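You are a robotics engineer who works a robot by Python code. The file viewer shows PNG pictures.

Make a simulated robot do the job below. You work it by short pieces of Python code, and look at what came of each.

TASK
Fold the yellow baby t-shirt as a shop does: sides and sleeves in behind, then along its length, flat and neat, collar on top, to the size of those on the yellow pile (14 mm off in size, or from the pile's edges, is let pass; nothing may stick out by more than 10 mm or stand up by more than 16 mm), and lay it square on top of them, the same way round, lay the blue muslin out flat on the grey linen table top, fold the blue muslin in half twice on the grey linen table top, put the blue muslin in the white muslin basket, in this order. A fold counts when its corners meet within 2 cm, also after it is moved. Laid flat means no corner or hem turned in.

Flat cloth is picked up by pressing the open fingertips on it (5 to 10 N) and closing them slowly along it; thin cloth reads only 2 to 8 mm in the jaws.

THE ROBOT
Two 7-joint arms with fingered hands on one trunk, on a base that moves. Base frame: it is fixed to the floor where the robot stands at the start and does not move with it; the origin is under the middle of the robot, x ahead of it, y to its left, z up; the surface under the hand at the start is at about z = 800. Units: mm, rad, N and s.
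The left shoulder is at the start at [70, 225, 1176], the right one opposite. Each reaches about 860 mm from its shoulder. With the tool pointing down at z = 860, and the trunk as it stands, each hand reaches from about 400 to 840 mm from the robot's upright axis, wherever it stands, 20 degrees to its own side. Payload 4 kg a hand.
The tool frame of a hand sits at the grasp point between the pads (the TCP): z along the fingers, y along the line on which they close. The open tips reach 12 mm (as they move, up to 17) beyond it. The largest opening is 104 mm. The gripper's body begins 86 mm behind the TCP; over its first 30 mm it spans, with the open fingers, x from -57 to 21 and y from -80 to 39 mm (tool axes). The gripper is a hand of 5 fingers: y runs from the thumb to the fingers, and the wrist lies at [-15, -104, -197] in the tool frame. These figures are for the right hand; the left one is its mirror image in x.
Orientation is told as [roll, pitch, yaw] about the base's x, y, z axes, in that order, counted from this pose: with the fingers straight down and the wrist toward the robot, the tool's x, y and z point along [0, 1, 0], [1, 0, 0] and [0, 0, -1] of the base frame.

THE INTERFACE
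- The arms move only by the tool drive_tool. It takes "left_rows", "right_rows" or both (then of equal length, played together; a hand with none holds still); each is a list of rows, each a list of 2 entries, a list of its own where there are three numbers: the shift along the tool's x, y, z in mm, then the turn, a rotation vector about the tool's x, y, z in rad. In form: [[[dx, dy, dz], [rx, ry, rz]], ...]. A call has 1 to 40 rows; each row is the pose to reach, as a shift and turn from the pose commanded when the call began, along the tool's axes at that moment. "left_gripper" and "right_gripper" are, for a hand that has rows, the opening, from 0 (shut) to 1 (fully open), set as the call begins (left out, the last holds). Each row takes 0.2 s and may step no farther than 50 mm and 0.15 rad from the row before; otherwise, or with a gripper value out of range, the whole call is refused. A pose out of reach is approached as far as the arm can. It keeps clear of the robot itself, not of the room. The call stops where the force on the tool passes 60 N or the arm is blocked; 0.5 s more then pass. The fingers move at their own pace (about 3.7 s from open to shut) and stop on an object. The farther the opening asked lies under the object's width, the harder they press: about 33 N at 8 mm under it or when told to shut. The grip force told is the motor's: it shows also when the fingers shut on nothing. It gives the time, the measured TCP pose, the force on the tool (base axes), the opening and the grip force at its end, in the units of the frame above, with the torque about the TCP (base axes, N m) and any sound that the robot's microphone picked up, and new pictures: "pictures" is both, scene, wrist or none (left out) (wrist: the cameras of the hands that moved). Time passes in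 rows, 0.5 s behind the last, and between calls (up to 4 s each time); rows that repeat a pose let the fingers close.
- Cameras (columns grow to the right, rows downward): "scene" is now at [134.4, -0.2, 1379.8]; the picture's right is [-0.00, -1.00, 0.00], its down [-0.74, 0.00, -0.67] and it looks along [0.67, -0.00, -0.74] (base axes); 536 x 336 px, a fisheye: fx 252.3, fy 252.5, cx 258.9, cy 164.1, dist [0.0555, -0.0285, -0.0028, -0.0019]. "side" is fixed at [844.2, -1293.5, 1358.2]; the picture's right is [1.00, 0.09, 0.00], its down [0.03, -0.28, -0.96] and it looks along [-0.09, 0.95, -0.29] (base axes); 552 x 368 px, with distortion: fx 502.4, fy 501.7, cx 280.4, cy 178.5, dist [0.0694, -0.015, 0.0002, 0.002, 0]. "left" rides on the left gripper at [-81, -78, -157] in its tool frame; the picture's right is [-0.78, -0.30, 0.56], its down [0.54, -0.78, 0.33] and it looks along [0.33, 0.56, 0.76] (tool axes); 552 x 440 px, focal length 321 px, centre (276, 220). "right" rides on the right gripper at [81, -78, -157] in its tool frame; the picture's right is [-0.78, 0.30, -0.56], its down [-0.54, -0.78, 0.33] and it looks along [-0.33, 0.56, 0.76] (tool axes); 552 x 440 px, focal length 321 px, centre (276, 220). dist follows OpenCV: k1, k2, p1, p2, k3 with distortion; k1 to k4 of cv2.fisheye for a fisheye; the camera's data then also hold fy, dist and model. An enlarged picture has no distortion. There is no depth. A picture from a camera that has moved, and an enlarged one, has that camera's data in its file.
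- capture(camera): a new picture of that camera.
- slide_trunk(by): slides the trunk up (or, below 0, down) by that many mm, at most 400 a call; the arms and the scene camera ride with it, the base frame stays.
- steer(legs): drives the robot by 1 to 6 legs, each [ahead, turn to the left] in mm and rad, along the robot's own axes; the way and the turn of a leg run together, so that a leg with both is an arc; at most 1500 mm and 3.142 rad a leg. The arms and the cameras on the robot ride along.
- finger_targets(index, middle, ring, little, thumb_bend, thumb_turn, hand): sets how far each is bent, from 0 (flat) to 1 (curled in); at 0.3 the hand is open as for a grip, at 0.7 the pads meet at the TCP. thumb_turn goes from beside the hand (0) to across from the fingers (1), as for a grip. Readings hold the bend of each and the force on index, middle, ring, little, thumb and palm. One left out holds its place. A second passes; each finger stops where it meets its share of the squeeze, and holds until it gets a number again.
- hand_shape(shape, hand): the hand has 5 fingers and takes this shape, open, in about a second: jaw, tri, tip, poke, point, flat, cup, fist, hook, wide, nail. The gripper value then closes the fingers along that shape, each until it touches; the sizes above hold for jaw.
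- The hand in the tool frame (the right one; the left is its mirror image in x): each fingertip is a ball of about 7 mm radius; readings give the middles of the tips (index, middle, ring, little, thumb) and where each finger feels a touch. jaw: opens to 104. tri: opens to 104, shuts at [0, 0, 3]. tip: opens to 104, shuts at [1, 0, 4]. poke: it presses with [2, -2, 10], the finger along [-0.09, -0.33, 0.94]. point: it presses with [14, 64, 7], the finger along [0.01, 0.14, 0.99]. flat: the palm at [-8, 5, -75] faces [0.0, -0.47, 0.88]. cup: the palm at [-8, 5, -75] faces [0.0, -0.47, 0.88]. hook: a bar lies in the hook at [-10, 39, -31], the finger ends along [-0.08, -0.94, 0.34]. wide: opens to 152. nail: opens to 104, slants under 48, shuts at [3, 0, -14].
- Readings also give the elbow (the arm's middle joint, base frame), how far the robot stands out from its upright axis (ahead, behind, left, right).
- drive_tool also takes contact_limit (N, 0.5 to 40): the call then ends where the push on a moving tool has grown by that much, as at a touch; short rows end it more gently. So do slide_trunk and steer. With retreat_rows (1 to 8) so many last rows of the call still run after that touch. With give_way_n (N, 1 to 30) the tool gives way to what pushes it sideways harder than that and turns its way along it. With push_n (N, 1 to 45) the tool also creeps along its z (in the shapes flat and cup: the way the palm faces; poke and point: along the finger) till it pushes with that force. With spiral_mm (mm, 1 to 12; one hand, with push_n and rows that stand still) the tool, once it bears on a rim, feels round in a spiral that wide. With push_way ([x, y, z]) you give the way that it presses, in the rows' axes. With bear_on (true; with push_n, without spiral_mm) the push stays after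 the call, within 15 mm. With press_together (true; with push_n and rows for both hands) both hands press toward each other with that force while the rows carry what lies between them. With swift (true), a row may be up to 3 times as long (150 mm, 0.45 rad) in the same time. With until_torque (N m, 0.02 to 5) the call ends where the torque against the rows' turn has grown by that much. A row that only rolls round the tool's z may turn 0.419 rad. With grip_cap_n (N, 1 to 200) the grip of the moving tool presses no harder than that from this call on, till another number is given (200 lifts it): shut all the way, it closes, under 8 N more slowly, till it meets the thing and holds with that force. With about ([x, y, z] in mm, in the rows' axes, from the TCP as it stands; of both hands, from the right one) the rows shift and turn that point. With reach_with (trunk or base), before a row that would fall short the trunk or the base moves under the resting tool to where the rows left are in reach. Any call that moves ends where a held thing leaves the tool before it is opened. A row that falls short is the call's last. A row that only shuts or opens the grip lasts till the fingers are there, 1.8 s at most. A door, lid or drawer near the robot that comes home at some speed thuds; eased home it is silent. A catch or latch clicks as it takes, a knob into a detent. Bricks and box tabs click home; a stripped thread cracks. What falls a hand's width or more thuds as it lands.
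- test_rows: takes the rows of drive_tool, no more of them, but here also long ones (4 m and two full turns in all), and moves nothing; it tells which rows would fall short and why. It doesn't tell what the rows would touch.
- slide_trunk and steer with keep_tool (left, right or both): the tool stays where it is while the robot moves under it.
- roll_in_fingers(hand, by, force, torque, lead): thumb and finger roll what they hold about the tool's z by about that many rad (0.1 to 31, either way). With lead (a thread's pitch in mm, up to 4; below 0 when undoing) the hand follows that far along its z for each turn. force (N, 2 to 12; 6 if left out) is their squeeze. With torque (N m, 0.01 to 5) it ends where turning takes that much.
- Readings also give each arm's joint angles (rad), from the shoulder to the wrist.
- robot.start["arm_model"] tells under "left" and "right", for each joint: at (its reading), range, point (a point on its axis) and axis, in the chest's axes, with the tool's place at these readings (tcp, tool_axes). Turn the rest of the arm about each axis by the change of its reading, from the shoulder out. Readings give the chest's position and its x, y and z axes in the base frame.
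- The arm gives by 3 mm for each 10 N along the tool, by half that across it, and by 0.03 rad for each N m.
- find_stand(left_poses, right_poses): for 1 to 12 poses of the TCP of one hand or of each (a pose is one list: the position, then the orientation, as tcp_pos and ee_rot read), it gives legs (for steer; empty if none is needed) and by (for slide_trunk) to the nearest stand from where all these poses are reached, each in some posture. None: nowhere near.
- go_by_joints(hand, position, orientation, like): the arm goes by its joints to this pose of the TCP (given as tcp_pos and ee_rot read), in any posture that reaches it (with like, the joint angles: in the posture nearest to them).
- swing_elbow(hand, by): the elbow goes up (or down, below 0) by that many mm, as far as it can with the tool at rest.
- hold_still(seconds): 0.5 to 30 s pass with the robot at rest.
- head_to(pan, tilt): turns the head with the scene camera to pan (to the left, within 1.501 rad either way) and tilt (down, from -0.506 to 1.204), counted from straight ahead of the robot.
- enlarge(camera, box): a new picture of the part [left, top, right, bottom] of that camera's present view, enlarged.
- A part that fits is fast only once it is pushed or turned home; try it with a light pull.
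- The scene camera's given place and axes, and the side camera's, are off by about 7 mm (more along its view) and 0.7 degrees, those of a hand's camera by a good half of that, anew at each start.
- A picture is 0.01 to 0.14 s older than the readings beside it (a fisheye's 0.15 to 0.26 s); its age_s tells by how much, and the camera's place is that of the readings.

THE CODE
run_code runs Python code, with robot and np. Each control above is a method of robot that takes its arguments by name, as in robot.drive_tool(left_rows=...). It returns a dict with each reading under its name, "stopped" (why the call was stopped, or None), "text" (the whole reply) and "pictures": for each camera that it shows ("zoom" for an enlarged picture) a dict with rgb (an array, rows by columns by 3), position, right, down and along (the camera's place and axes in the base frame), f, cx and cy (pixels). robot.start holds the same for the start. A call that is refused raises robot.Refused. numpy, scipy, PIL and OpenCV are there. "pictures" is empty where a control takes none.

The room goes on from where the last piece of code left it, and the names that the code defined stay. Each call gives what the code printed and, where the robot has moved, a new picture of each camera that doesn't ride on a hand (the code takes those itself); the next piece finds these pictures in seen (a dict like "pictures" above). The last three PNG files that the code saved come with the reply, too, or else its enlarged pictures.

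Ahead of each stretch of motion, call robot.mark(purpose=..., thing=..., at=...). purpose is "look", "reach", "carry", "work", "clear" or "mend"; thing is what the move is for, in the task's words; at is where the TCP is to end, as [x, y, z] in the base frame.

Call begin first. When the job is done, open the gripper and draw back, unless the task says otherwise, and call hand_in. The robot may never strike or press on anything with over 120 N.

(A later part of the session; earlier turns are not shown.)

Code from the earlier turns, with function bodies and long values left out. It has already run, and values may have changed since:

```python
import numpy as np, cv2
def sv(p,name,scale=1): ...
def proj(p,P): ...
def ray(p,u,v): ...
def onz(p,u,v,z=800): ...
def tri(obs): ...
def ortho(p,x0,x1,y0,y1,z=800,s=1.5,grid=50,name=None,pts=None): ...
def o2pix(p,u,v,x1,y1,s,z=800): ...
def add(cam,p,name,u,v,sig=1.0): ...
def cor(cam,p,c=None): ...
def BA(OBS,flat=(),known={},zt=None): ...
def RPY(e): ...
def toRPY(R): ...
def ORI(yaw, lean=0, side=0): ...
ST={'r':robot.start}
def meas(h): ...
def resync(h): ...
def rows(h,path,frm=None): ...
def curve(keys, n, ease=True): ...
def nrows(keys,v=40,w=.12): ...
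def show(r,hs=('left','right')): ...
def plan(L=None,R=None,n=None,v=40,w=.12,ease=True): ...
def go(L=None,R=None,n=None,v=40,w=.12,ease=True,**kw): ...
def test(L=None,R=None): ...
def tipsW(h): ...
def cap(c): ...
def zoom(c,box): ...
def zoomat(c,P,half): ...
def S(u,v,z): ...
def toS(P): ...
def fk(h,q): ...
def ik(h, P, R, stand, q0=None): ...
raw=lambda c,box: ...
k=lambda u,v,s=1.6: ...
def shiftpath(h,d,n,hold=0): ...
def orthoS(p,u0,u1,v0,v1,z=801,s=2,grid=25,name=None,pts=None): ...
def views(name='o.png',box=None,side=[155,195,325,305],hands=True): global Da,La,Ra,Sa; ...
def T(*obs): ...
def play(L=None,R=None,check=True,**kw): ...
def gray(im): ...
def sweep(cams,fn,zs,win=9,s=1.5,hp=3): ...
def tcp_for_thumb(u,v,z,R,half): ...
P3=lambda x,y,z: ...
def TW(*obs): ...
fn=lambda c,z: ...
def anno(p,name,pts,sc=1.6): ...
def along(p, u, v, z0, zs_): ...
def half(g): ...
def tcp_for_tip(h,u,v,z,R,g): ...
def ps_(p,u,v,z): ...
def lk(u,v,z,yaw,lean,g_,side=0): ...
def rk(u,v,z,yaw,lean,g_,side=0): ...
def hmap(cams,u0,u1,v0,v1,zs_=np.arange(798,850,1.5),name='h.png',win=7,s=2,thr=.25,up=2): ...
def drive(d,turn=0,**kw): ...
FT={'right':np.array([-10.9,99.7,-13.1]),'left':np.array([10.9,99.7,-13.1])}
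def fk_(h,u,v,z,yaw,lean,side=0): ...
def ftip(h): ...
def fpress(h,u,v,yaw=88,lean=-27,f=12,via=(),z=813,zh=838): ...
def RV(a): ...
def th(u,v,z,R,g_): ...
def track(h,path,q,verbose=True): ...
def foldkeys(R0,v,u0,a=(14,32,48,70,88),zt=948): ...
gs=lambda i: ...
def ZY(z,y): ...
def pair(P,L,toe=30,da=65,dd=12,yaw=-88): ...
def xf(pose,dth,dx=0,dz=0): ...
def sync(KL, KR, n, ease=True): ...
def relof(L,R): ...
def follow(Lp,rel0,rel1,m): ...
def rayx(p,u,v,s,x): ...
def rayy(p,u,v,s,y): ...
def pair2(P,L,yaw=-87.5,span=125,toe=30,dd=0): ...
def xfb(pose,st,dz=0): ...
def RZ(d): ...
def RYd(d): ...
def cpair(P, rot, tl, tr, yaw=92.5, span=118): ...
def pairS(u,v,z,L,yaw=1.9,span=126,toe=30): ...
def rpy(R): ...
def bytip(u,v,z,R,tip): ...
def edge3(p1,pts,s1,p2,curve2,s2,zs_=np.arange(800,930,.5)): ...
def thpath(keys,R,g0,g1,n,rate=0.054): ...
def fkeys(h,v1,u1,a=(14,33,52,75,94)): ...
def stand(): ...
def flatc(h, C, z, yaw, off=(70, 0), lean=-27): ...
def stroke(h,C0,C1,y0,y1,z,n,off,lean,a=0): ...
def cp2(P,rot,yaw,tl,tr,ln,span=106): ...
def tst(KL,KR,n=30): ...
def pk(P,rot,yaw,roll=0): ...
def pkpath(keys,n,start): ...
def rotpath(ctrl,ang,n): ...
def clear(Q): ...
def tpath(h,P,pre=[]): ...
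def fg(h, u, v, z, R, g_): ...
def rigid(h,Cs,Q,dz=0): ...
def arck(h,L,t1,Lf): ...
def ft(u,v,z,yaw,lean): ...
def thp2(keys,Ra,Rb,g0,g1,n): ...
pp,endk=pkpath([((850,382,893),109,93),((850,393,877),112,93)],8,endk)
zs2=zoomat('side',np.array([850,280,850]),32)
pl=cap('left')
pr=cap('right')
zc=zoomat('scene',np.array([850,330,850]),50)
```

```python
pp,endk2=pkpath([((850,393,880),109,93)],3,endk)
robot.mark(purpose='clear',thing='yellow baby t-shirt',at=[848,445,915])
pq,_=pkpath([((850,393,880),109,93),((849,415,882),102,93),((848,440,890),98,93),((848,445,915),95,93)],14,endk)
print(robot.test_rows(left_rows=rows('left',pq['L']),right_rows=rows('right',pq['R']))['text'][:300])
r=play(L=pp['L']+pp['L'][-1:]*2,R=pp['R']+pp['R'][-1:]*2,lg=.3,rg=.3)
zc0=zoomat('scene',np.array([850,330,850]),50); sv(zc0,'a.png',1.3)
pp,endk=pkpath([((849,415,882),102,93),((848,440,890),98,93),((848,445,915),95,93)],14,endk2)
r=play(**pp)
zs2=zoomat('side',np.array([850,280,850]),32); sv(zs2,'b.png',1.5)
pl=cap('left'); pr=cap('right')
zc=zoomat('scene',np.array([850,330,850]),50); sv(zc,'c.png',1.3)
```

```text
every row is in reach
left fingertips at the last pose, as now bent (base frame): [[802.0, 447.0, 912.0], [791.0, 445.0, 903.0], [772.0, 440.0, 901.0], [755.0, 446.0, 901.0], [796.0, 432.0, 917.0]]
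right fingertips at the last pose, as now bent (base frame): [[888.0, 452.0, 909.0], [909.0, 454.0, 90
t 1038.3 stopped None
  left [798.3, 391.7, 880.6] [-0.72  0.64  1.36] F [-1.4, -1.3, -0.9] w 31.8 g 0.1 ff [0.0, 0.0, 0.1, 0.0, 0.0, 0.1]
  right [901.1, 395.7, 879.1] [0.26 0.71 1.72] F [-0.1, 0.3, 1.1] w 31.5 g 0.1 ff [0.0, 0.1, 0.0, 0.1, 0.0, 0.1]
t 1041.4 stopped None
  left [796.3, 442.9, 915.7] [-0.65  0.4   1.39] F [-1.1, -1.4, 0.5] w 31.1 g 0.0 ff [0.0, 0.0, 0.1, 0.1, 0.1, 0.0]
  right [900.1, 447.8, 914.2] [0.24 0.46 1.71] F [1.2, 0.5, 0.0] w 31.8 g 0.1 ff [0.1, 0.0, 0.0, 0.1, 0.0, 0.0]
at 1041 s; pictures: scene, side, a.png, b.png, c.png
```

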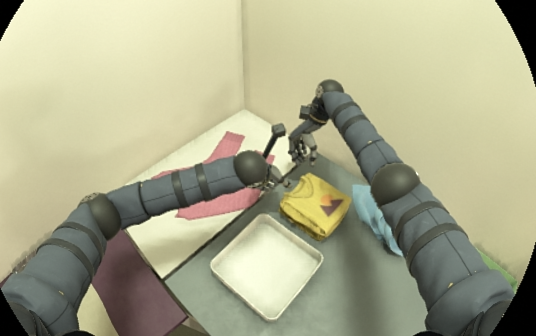

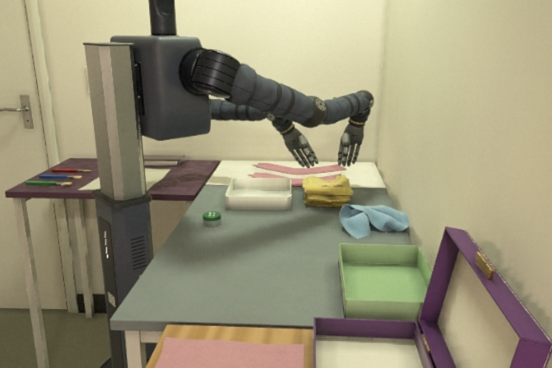

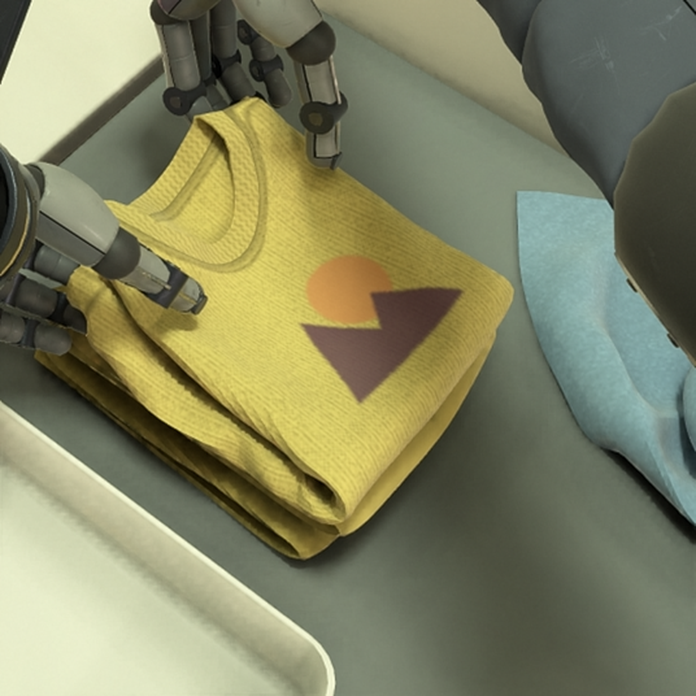

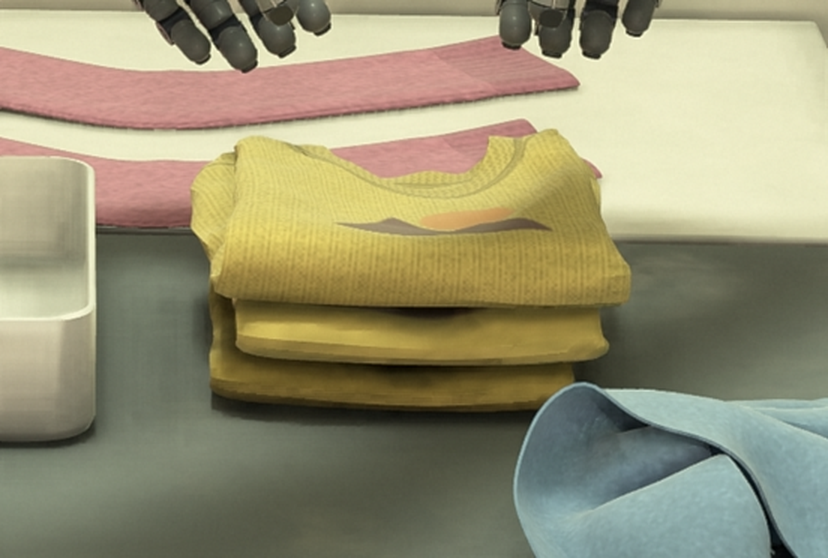

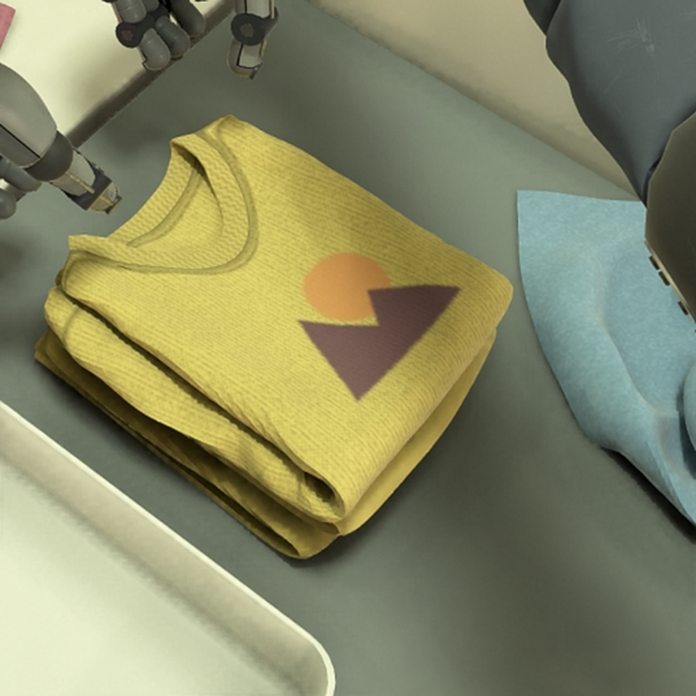

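```python
pl=cap('left'); pr=cap('right')
zl=zoomat('left',np.array([845,365,855]),190); zr=zoomat('right',np.array([845,365,855]),190)
sv(zl,'a.png',1.5); sv(zr,'b.png',1.5)
zs2=zoomat('side',np.array([848,330,845]),30); sv(zs2,'c.png',1.6)
print(zl['position'],zr['position'],zc['position'])
```

```text
[ 764.13352285  443.51118298 1115.55390626] [ 858.13222072  446.19365168 1103.77132396] [ 442.12535124  186.56340448 1462.58428525]
at 1041 s; pictures: a.png, b.png, c.png
```

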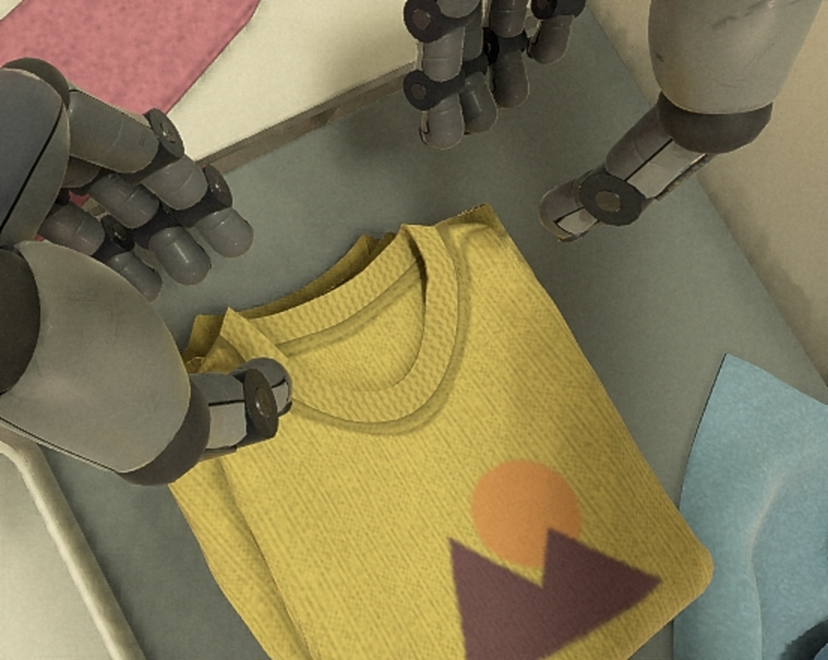

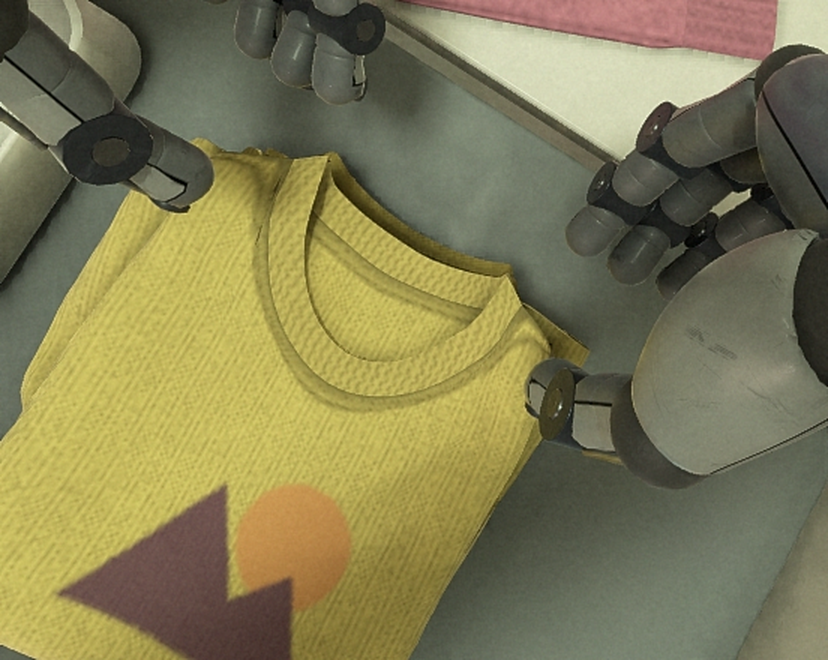

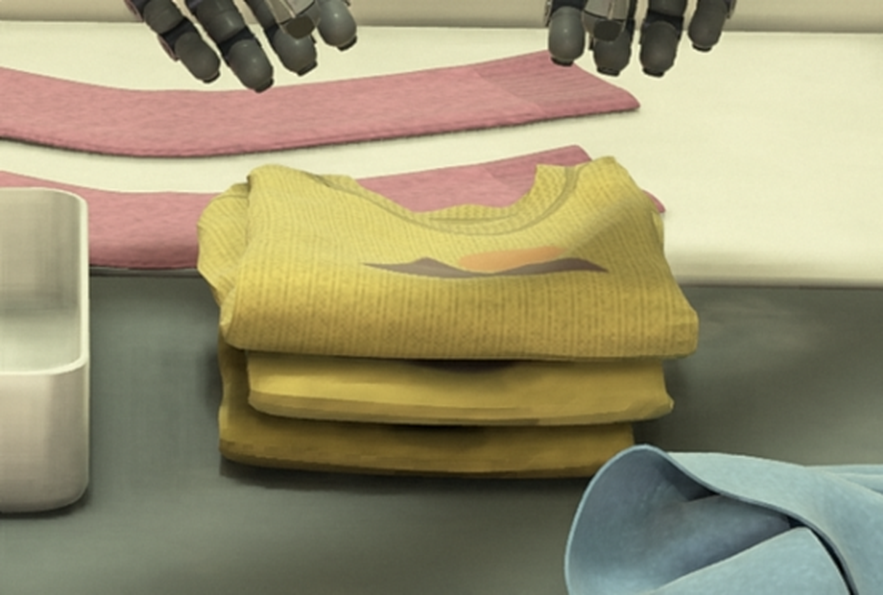

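```python
from scipy import ndimage as ndi
def hmap(pics,x0,x1,y0,y1,zs,s=1.5,win=15):
    best=None; C=[]
    for z_ in zs:
        G=[]
        for p_ in pics:
            g=ortho(p_,x0,x1,y0,y1,z_,s,0).astype(np.float32); ok=g.sum(2)>0; g=g.mean(2); g=g-ndi.gaussian_filter(g,4); G.append(g)
        c=0
        for i in range(len(G)):
            for j in range(i):
                a,b=G[i],G[j]; u=lambda x:ndi.uniform_filter(x,win); c=c+u(a*b)/np.sqrt(u(a*a)*u(b*b)+1e-3)
        C.append(c)
    C=np.array(C); return np.array(zs)[C.argmax(0)],C.max(0)
Hm,Cm=hmap([zl,zr],760,940,260,450,np.arange(830,895,1.0),2,25)
np.set_printoptions(linewidth=200)
ys=list(range(440,260,-12)); print('x\\y',ys)
for x in range(930,765,-12):
    print(x,' '.join('%4d'%Hm[int((940-x)*2),int((450-y)*2)] if Cm[int((940-x)*2),int((450-y)*2)]>0.45 else '   .' for y in ys))
print('tip far',TW((zl,402,225,1.5),(zr,508,274,1.5),(zc,170,140,1.3)))
print('tip near',TW((zl,229,307,1.5),(zr,328,155,1.5),(zc,69,236,1.3)))
print('shoulder far',TW((zl,492,228,1.5),(zr,550,345,1.5),(zc,232,116,1.3)))
print('mount peak',TW((zl,452,538,1.5),(zr,225,485,1.5),(zc,300,321,1.3)))
print('mount R',TW((zl,661,579,1.5),(zc,459,288,1.3),(zs2,608,270,1.6)))
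print('fold near',TW((zc,343,520,1.3),(zs2,221,335,1.6)),'far',TW((zc,513,288,1.3),(zs2,698,330,1.6),(zl,713,572,1.5)))
ortho(zr,740,960,230,470,852,3,25,name='a.png'); ortho(zl,740,960,230,470,852,3,25,name='b.png'); ortho(zc,740,960,230,470,852,3,25,name='c.png')
```

```text
x\y [440, 428, 416, 404, 392, 380, 368, 356, 344, 332, 320, 308, 296, 284, 272]
930    .    .    .    .  857  858  859  860  860  860    .    .    .    .    .
918    .    .    .    .  865  865    .  862  863    .    .    .    .    .    .
906  846  867    .    .    .    .    .    .  868  870    .  844    .    .    .
894  862  864  862  860  858  857  857  862    .    .    .    .    .    .    .
882  862  863  860  857  856  855  856  857  859    .  861  864    .    .    .
870  849  848  849    .  853  854  855  856  857    .  859  860    .    .    .
858  858  848  848  848  853  853  855  856  856  857  858  860    .    .    .
846  883  838  848  849    .  855  856  856  856  857  858    .    .    .    .
834  885  847  849    .  858  858  858  858  858  859  860  862    .    .    .
822    .  846    .    .  862  861  861  861  861  861  862    .    .    .    .
810    .    .    .    .  863  863  864    .  864    .    .    .    .    .    .
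798  855  861    .    .    .  865  846  840    .  848    .    .    .    .    .
786    .    .    .    .    .  867    .    .    .  841  891    .    .    .    .
774    .    .    .    .  862  889  888    .    .  888  874    .    .    .    .
tip far (array([879.9, 441.7, 860.3]), array([0.9, 1. , 1.5]))
tip near (array([805.5, 441.8, 852. ]), array([1. , 0.4, 1.2]))
shoulder far (array([905.7, 427.2, 871. ]), array([2.2, 2.3, 0.6]))
mount peak (array([841.8, 335.1, 858.6]), array([0.9, 0.6, 1.4]))
mount R (array([901.4, 292.6, 868. ]), array([1.1, 1.4, 0.7]))
fold near (array([777.1, 266.9, 850.2]), array([1.8, 1.8])) far (array([930.3, 276.6, 853.6]), array([2.2, 1.4, 2. ]))
at 1041 s; pictures: a.png, b.png, c.png
```

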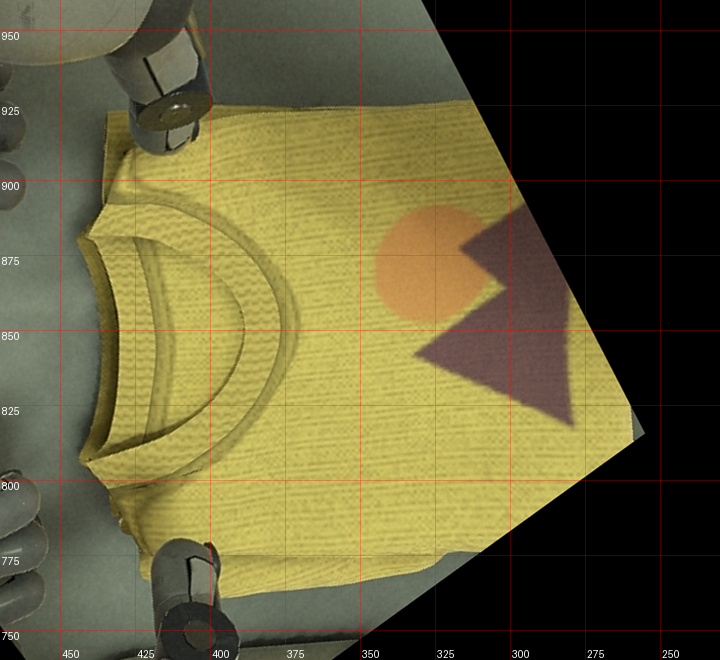

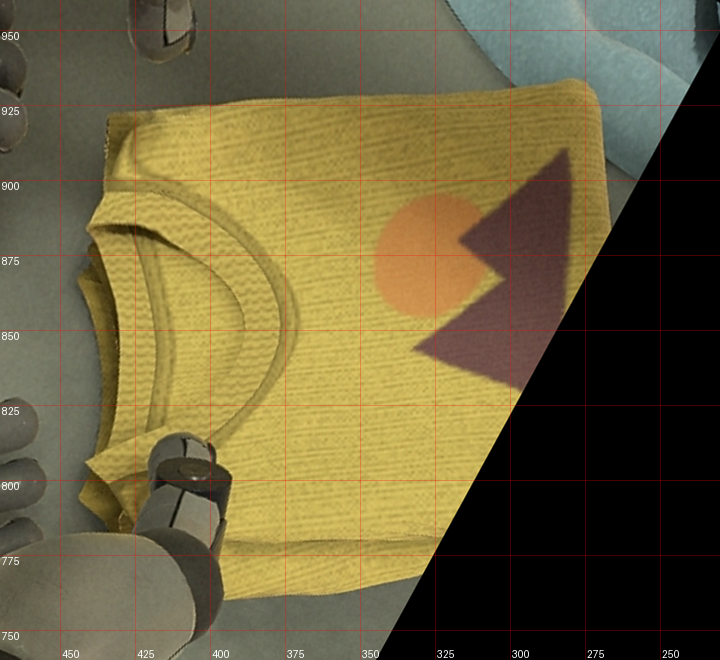

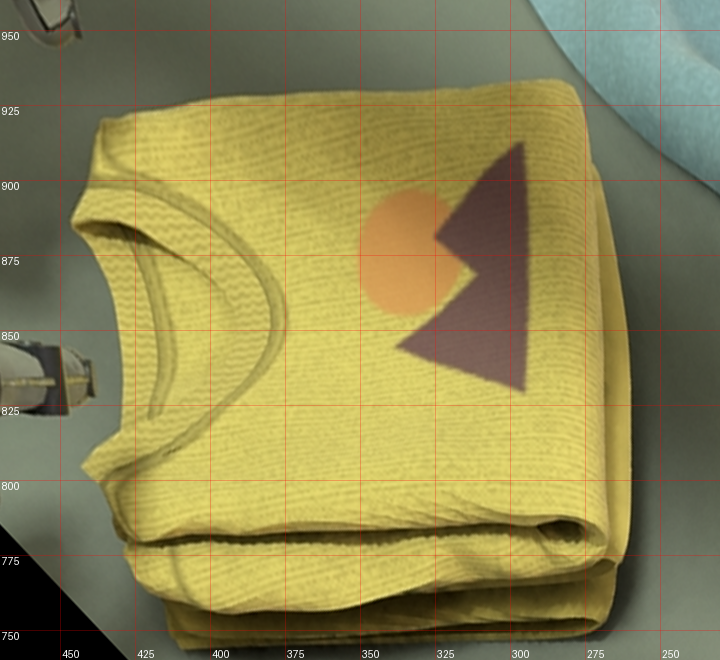

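```python
for (u,v),y in [((198,225),400),((198,250),380),((201,270),362),((215,295),335),((225,190),415),((247,183),415),((88,215),440),((88,368),235)]:
    d=ray(zs2,*k(u,v,1.6)); X=zs2['position']+d*(y-zs2['position'][1])/d[1]; print((u,v),X.round(0))
def ftL(x,y,z,yaw,lean): R=ORI(yaw,lean); return (np.array([x,y,z])-R@FT['left'],R)
KL=[(np.array([740,430,960.]),ORI(50,15)),(np.array([680,395,945.]),ORI(10,15))]
KR=[(np.array([945,430,910.]),ORI(92,12)),(np.array([948,372,880.]),ORI(86.5,0))]
print(tst(KL,KR,16)); print(ftL(745,382,851,4,15))
print(tst(KL+[ftL(745,382,851,4,15),ftL(773,383,851,4,15)],KR+[(np.array([937,368,856.]),ORI(86.5,0))]*2,24))
```

```text
(198, 225) [761. 400. 846.]
(198, 250) [762. 380. 843.]
(201, 270) [764. 362. 842.]
(215, 295) [770. 335. 841.]
(225, 190) [770. 415. 855.]
(247, 183) [777. 415. 858.]
(88, 215) [719. 440. 837.]
(88, 368) [734. 235. 847.]
['every row is in reach']
(array([638.76171146, 364.34618782, 858.50392982]), array([[-0.06975647,  0.96357288, -0.25818857],
       [ 0.99756405,  0.06737958, -0.0180543 ],
       [ 0.        , -0.25881905, -0.96592583]]))
['every row is in reach']
at 1041 s; pictures: scene, side
```

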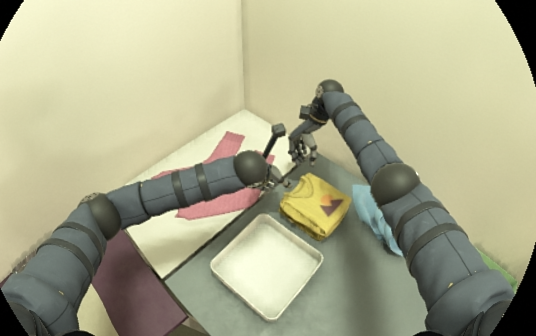

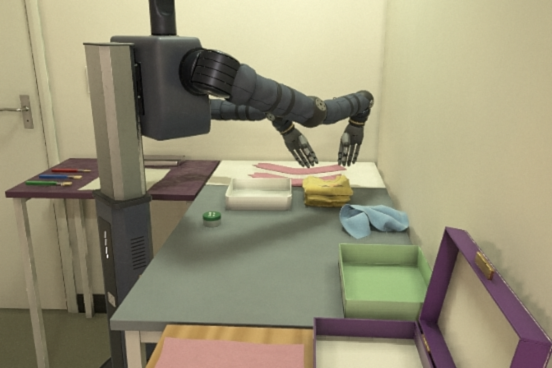

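```python
robot.mark(purpose='reach',thing='yellow baby t-shirt',at=ftL(747,381,846,4,19)[0].tolist())
KL=[(np.array([730,420,960.]),ORI(48,17)),(np.array([660,375,935.]),ORI(8,19))]
r=play(**sync(KL,KR,16),rg=0.5)
r=robot.hand_shape(shape='flat',hand='left'); ST['r']=r
r=play(**sync([ftL(746,381,875,4,19),ftL(747,381,847,4,19)],[(np.array([944,369,864.]),ORI(86.5,0)),(np.array([937,368,856.]),ORI(86.5,0))],10))
print(tipsW('left').round(0),tipsW('right').round(0))
zs2=zoomat('side',np.array([840,350,850]),36); sv(zs2,'c.png',1.6)
pl=cap('left'); pr=cap('right'); sv(np.hstack([pl['rgb'],pr['rgb']]),'a.png',1.4)
```

```text
t 1045.1 stopped None
  left [660.2, 375.3, 934.5] [0.   0.33 0.14] F [1.0, 2.4, 0.8] w 31.1 g 0.0 ff [0.0, 0.0, 0.0, 0.0, 0.1, 0.0]
  right [947.8, 372.5, 880.7] [-0.   -0.    1.51] F [2.1, 0.6, 0.0] w 50.4 g 0.0 ff [0.0, 0.0, 0.0, 0.1, 0.0, 0.0]
t 1048.5 stopped None
  left [641.8, 363.9, 861.8] [0.   0.33 0.07] F [0.4, 0.5, 2.2] w 0.0 g 0.0 ff [0.0, 0.0, 0.0, 0.1, 0.0, 0.0]
  right [936.8, 368.7, 856.4] [-0.    0.    1.51] F [0.5, 0.2, 0.7] w 50.4 g 0.0 ff [0.0, 0.0, 0.0, 0.1, 0.1, 0.1]
[[741. 359. 854.]
 [747. 382. 846.]
 [740. 404. 853.]
 [722. 425. 872.]
 [712. 328. 888.]] [[933. 402. 852.]
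 [950. 401. 852.]
 [966. 399. 855.]
 [981. 402. 868.]
 [934. 334. 854.]]
at 1048 s; pictures: scene, side, c.png, a.png
```

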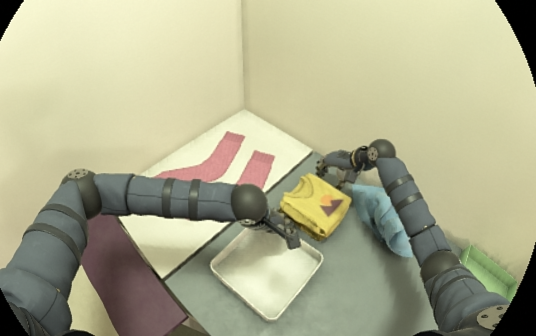

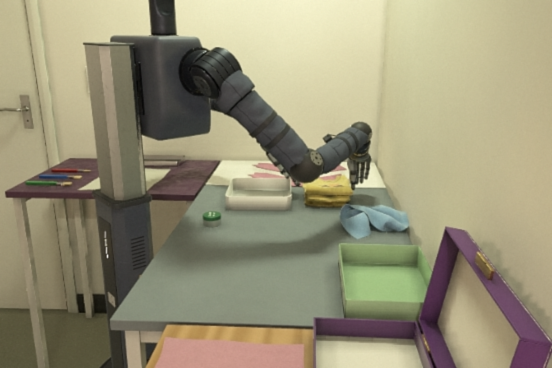

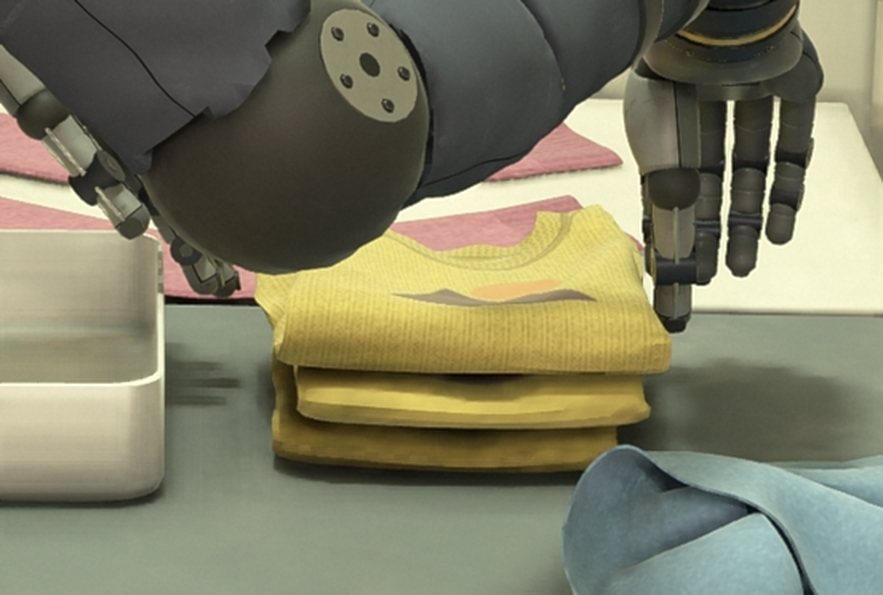

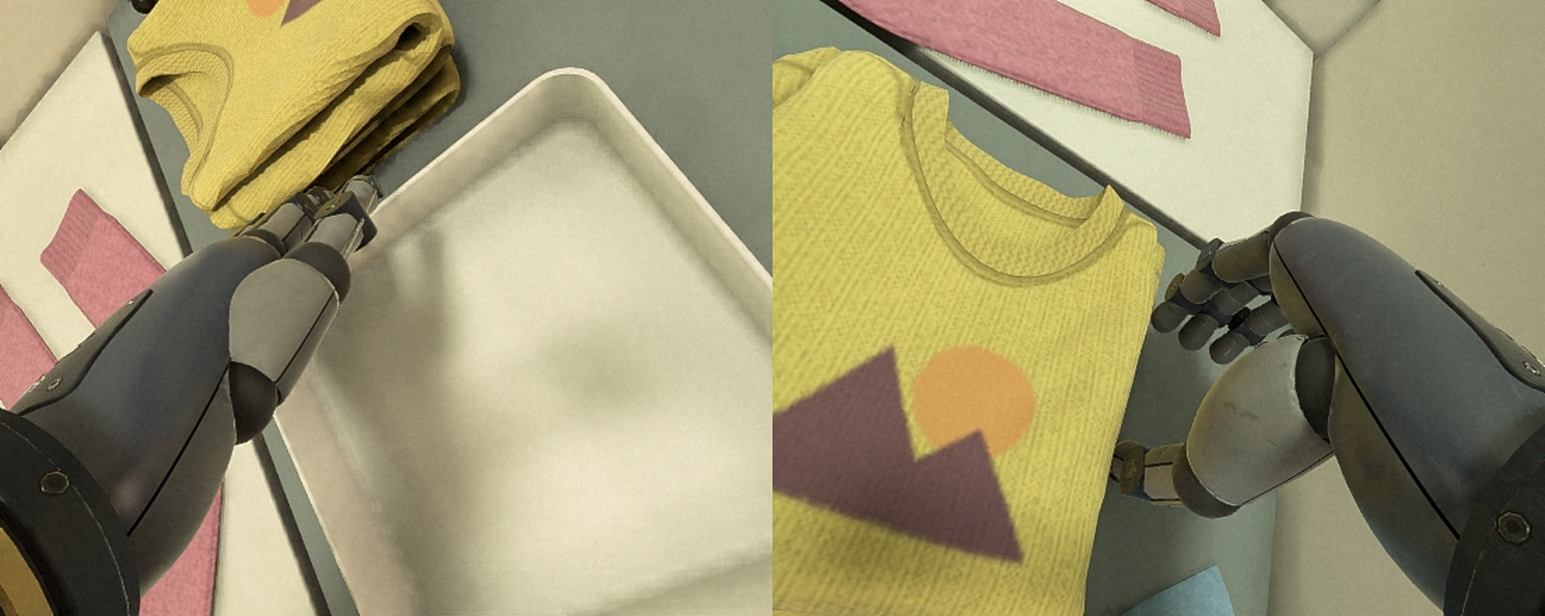

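```python
K=[ftL(756,382,844,4,19),ftL(775,383,846,4,19)]
robot.mark(purpose='work',thing='yellow baby t-shirt',at=K[-1][0].tolist())
r=go(L=K,n=7)
pl0=cap('left'); zs0=zoomat('side',np.array([840,350,850]),36)
r=go(L=[ftL(748,382,850,4,19)],n=5)
zs2=zoomat('side',np.array([840,350,850]),36); sv(zs2,'c.png',1.6)
pl=cap('left'); sv(np.hstack([pl0['rgb'],pl['rgb']]),'a.png',1.4)
zc=zoomat('scene',np.array([850,330,850]),50); ortho(zc,740,960,230,470,846,3,25,name='b.png')
```

```text
t 1050.3 stopped None
  left [669.4, 366.2, 861.3] [0.   0.33 0.07] F [-0.2, 1.1, 0.9] w 0.0 g 0.1 ff [0.0, 0.0, 0.1, 0.0, 0.0, 0.0]
t 1051.8 stopped None
  left [642.4, 365.1, 864.6] [0.   0.33 0.07] F [0.8, 0.0, 0.4] w 0.0 g 0.1 ff [0.0, 0.0, 0.0, 0.0, 0.0, 0.0]
at 1052 s; pictures: scene, side, c.png, a.png, b.png
```

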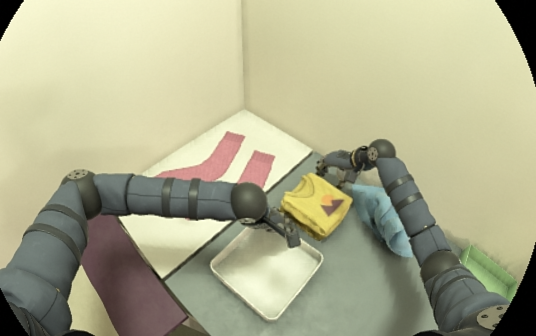

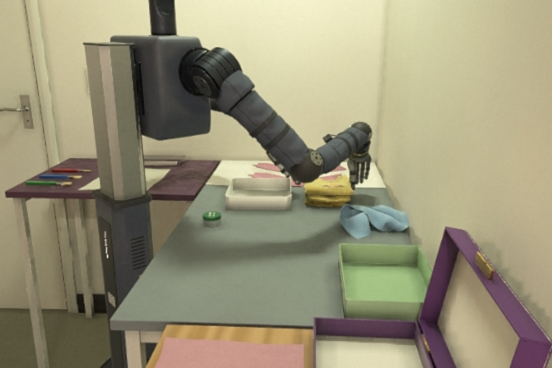

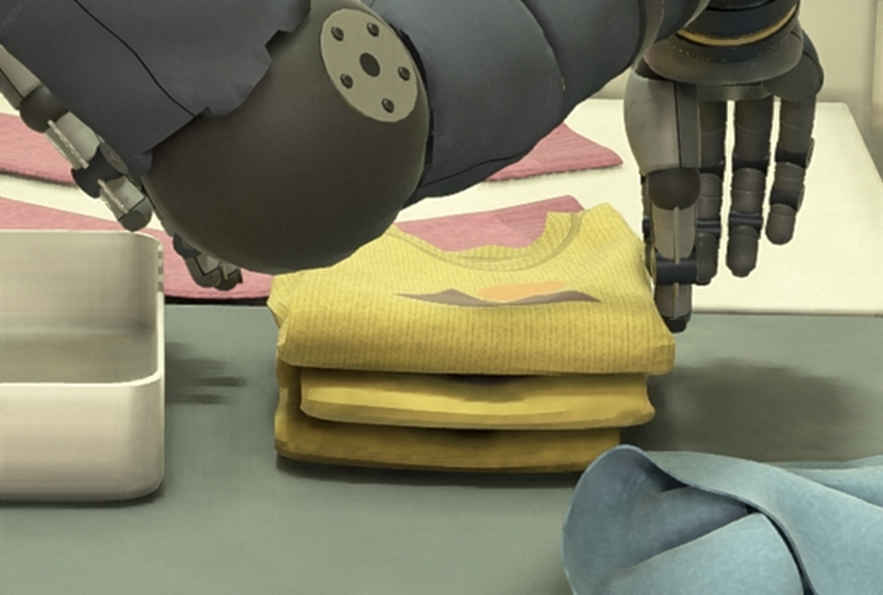

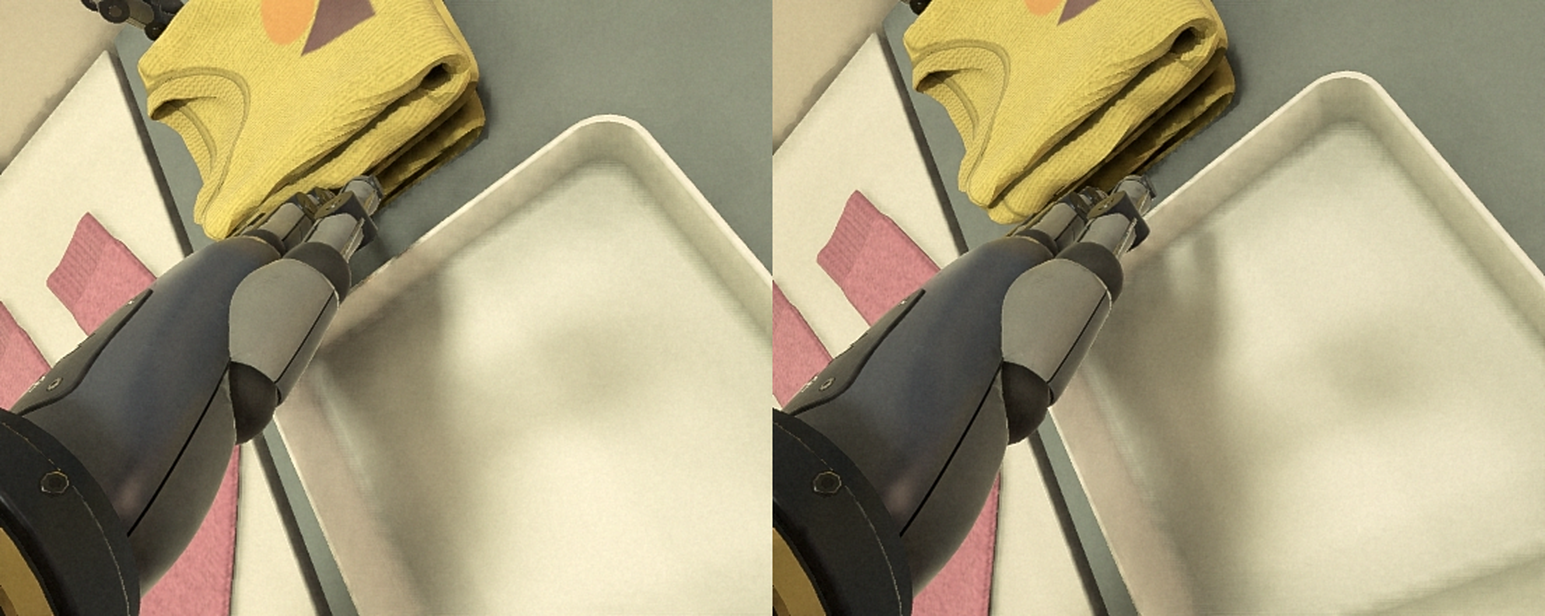

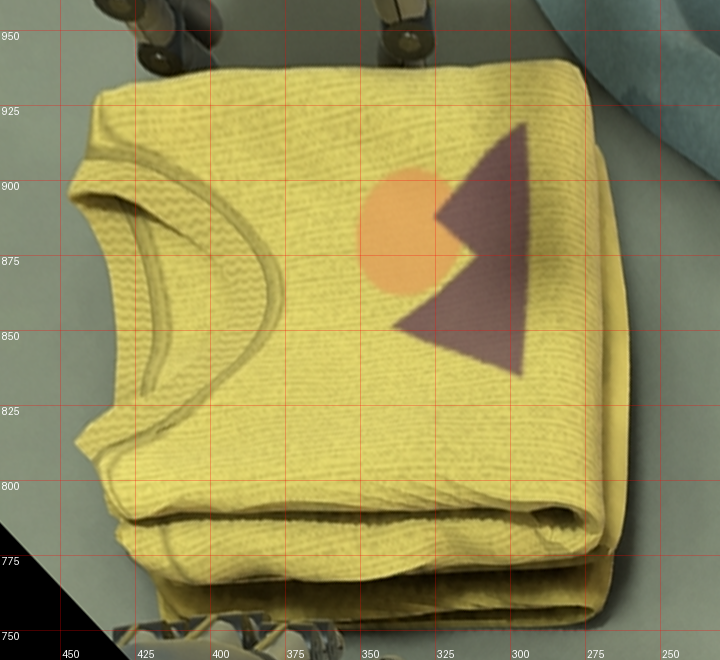

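```python
robot.mark(purpose='work',thing='yellow baby t-shirt',at=ftL(790,383,846,4,2)[0].tolist())
KL=[ftL(762,382,868,4,6),ftL(771,382,864,4,2)]; KR=[(np.array([938,368,850.]),ORI(86.5,0)),(np.array([938,368,843.]),ORI(86.5,0))]
r=play(**sync(KL,KR,6))
r=go(L=[ftL(772,382,846,4,2),ftL(791,383,847,4,2)],n=10)
print(tipsW('left').round(0))
pl0=cap('left'); zs0=zoomat('side',np.array([840,350,850]),36); sv(zs0,'c.png',1.6)
pr=cap('right'); sv(np.hstack([pl0['rgb'],pr['rgb']]),'a.png',1.4)
zc=zoomat('scene',np.array([850,330,850]),50); ortho(zc,740,960,230,470,846,3,25,name='b.png')
```

```text
t 1053.7 stopped None
  left [665.7, 364.7, 847.7] [-0.    0.04  0.07] F [0.2, 0.3, 1.1] w 0.0 g 0.0 ff [0.1, 0.1, 0.1, 0.0, 0.0, 0.0]
  right [937.8, 368.2, 843.4] [-0.   -0.    1.51] F [1.0, 0.8, 2.0] w 50.4 g 0.0 ff [1.0, 0.0, 0.1, 0.0, 0.1, 0.0]
!! off by left 6.251740343048367
t 1056.2 stopped None
  left [680.4, 365.8, 827.1] [0.   0.04 0.07] F [-13.4, 0.1, -0.5] w 0.0 g 0.0 ff [0.1, 0.0, 0.0, 0.0, 0.1, 0.1]
[[778. 362. 847.]
 [777. 384. 833.]
 [777. 406. 847.]
 [754. 427. 861.]
 [741. 330. 871.]]
at 1058 s; pictures: scene, side, c.png, a.png, b.png
```

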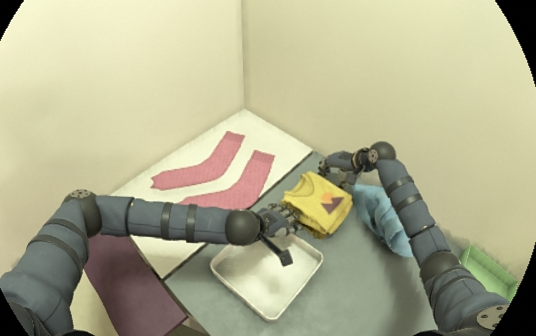

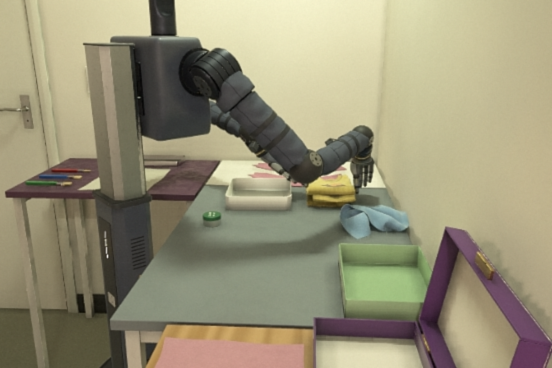

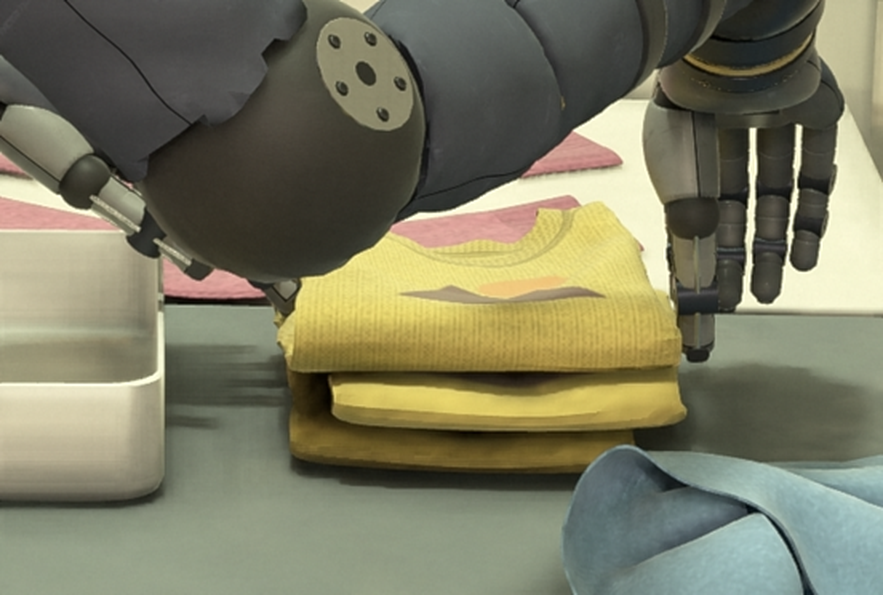

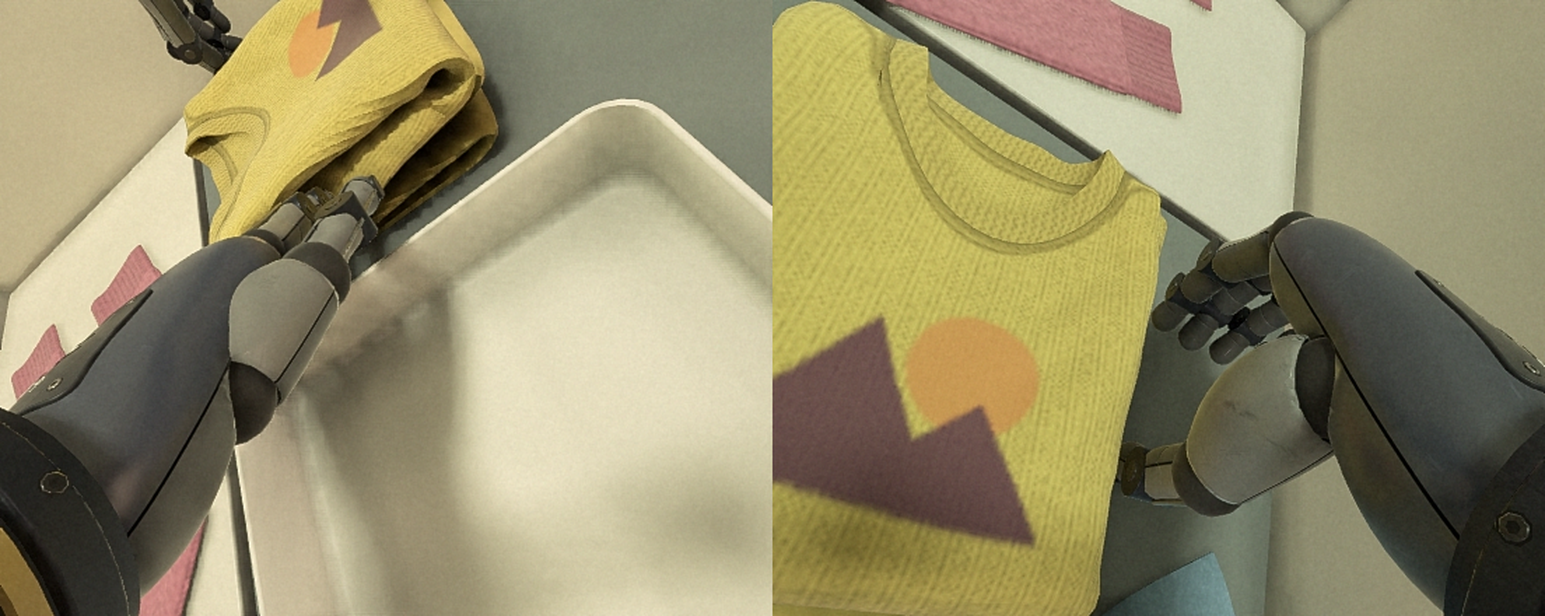

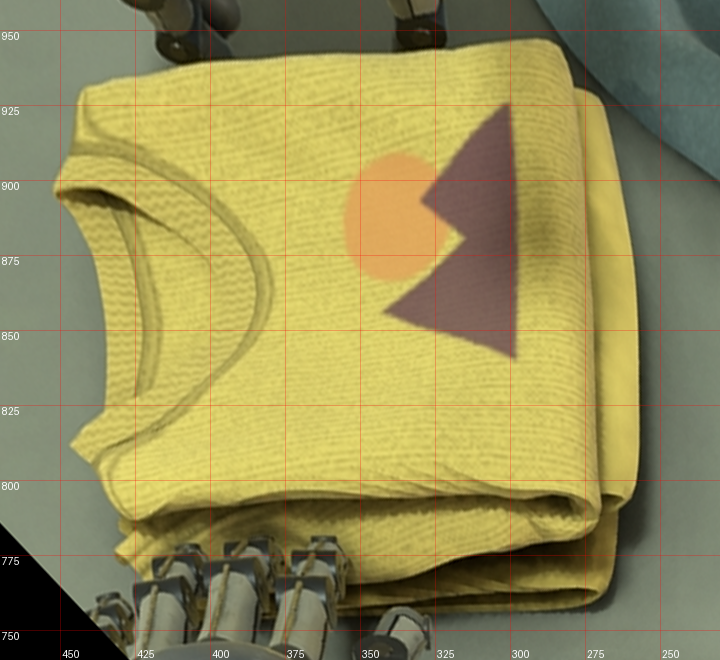

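```python
robot.mark(purpose='mend',thing='yellow pile',at=ftL(748,382,858,4,6)[0].tolist())
r=go(L=[ftL(772,382,851,4,2),ftL(748,382,860,4,6)],n=7)
show(r); print(tipsW('left').round(0),tipsW('right').round(0))
pl=cap('left'); zs2=zoomat('side',np.array([840,350,850]),36); sv(zs2,'c.png',1.6)
pr=cap('right'); sv(np.hstack([pl['rgb'],pr['rgb']]),'a.png',1.4)
zc=zoomat('scene',np.array([850,330,850]),50); sv(zc,'b.png',1.4)
```

```text
t 1060.4 stopped None
  left [642.1, 365.0, 850.6] [0.   0.1  0.07] F [1.0, 0.4, 0.3] w 0.0 g 0.0 ff [0.0, 0.1, 0.0, 0.0, 0.0, 0.1]
t 1060.4 stopped None
  left [642.1, 365.0, 850.6] [0.   0.1  0.07] F [1.0, 0.4, 0.3] w 0.0 g 0.0 ff [0.0, 0.1, 0.0, 0.0, 0.0, 0.1]
  right [937.4, 368.4, 843.0] [-0.    0.    1.51] F [3.3, -0.8, -1.0] w 51.4 g 0.0 ff [0.0, 0.0, 0.1, 0.0, 0.1, 0.0]
[[741. 360. 865.]
 [749. 384. 860.]
 [740. 405. 865.]
 [718. 426. 880.]
 [705. 329. 892.]] [[934. 402. 840.]
 [950. 401. 839.]
 [966. 399. 842.]
 [982. 402. 855.]
 [934. 335. 841.]]
at 1060 s; pictures: scene, side, c.png, a.png, b.png
```

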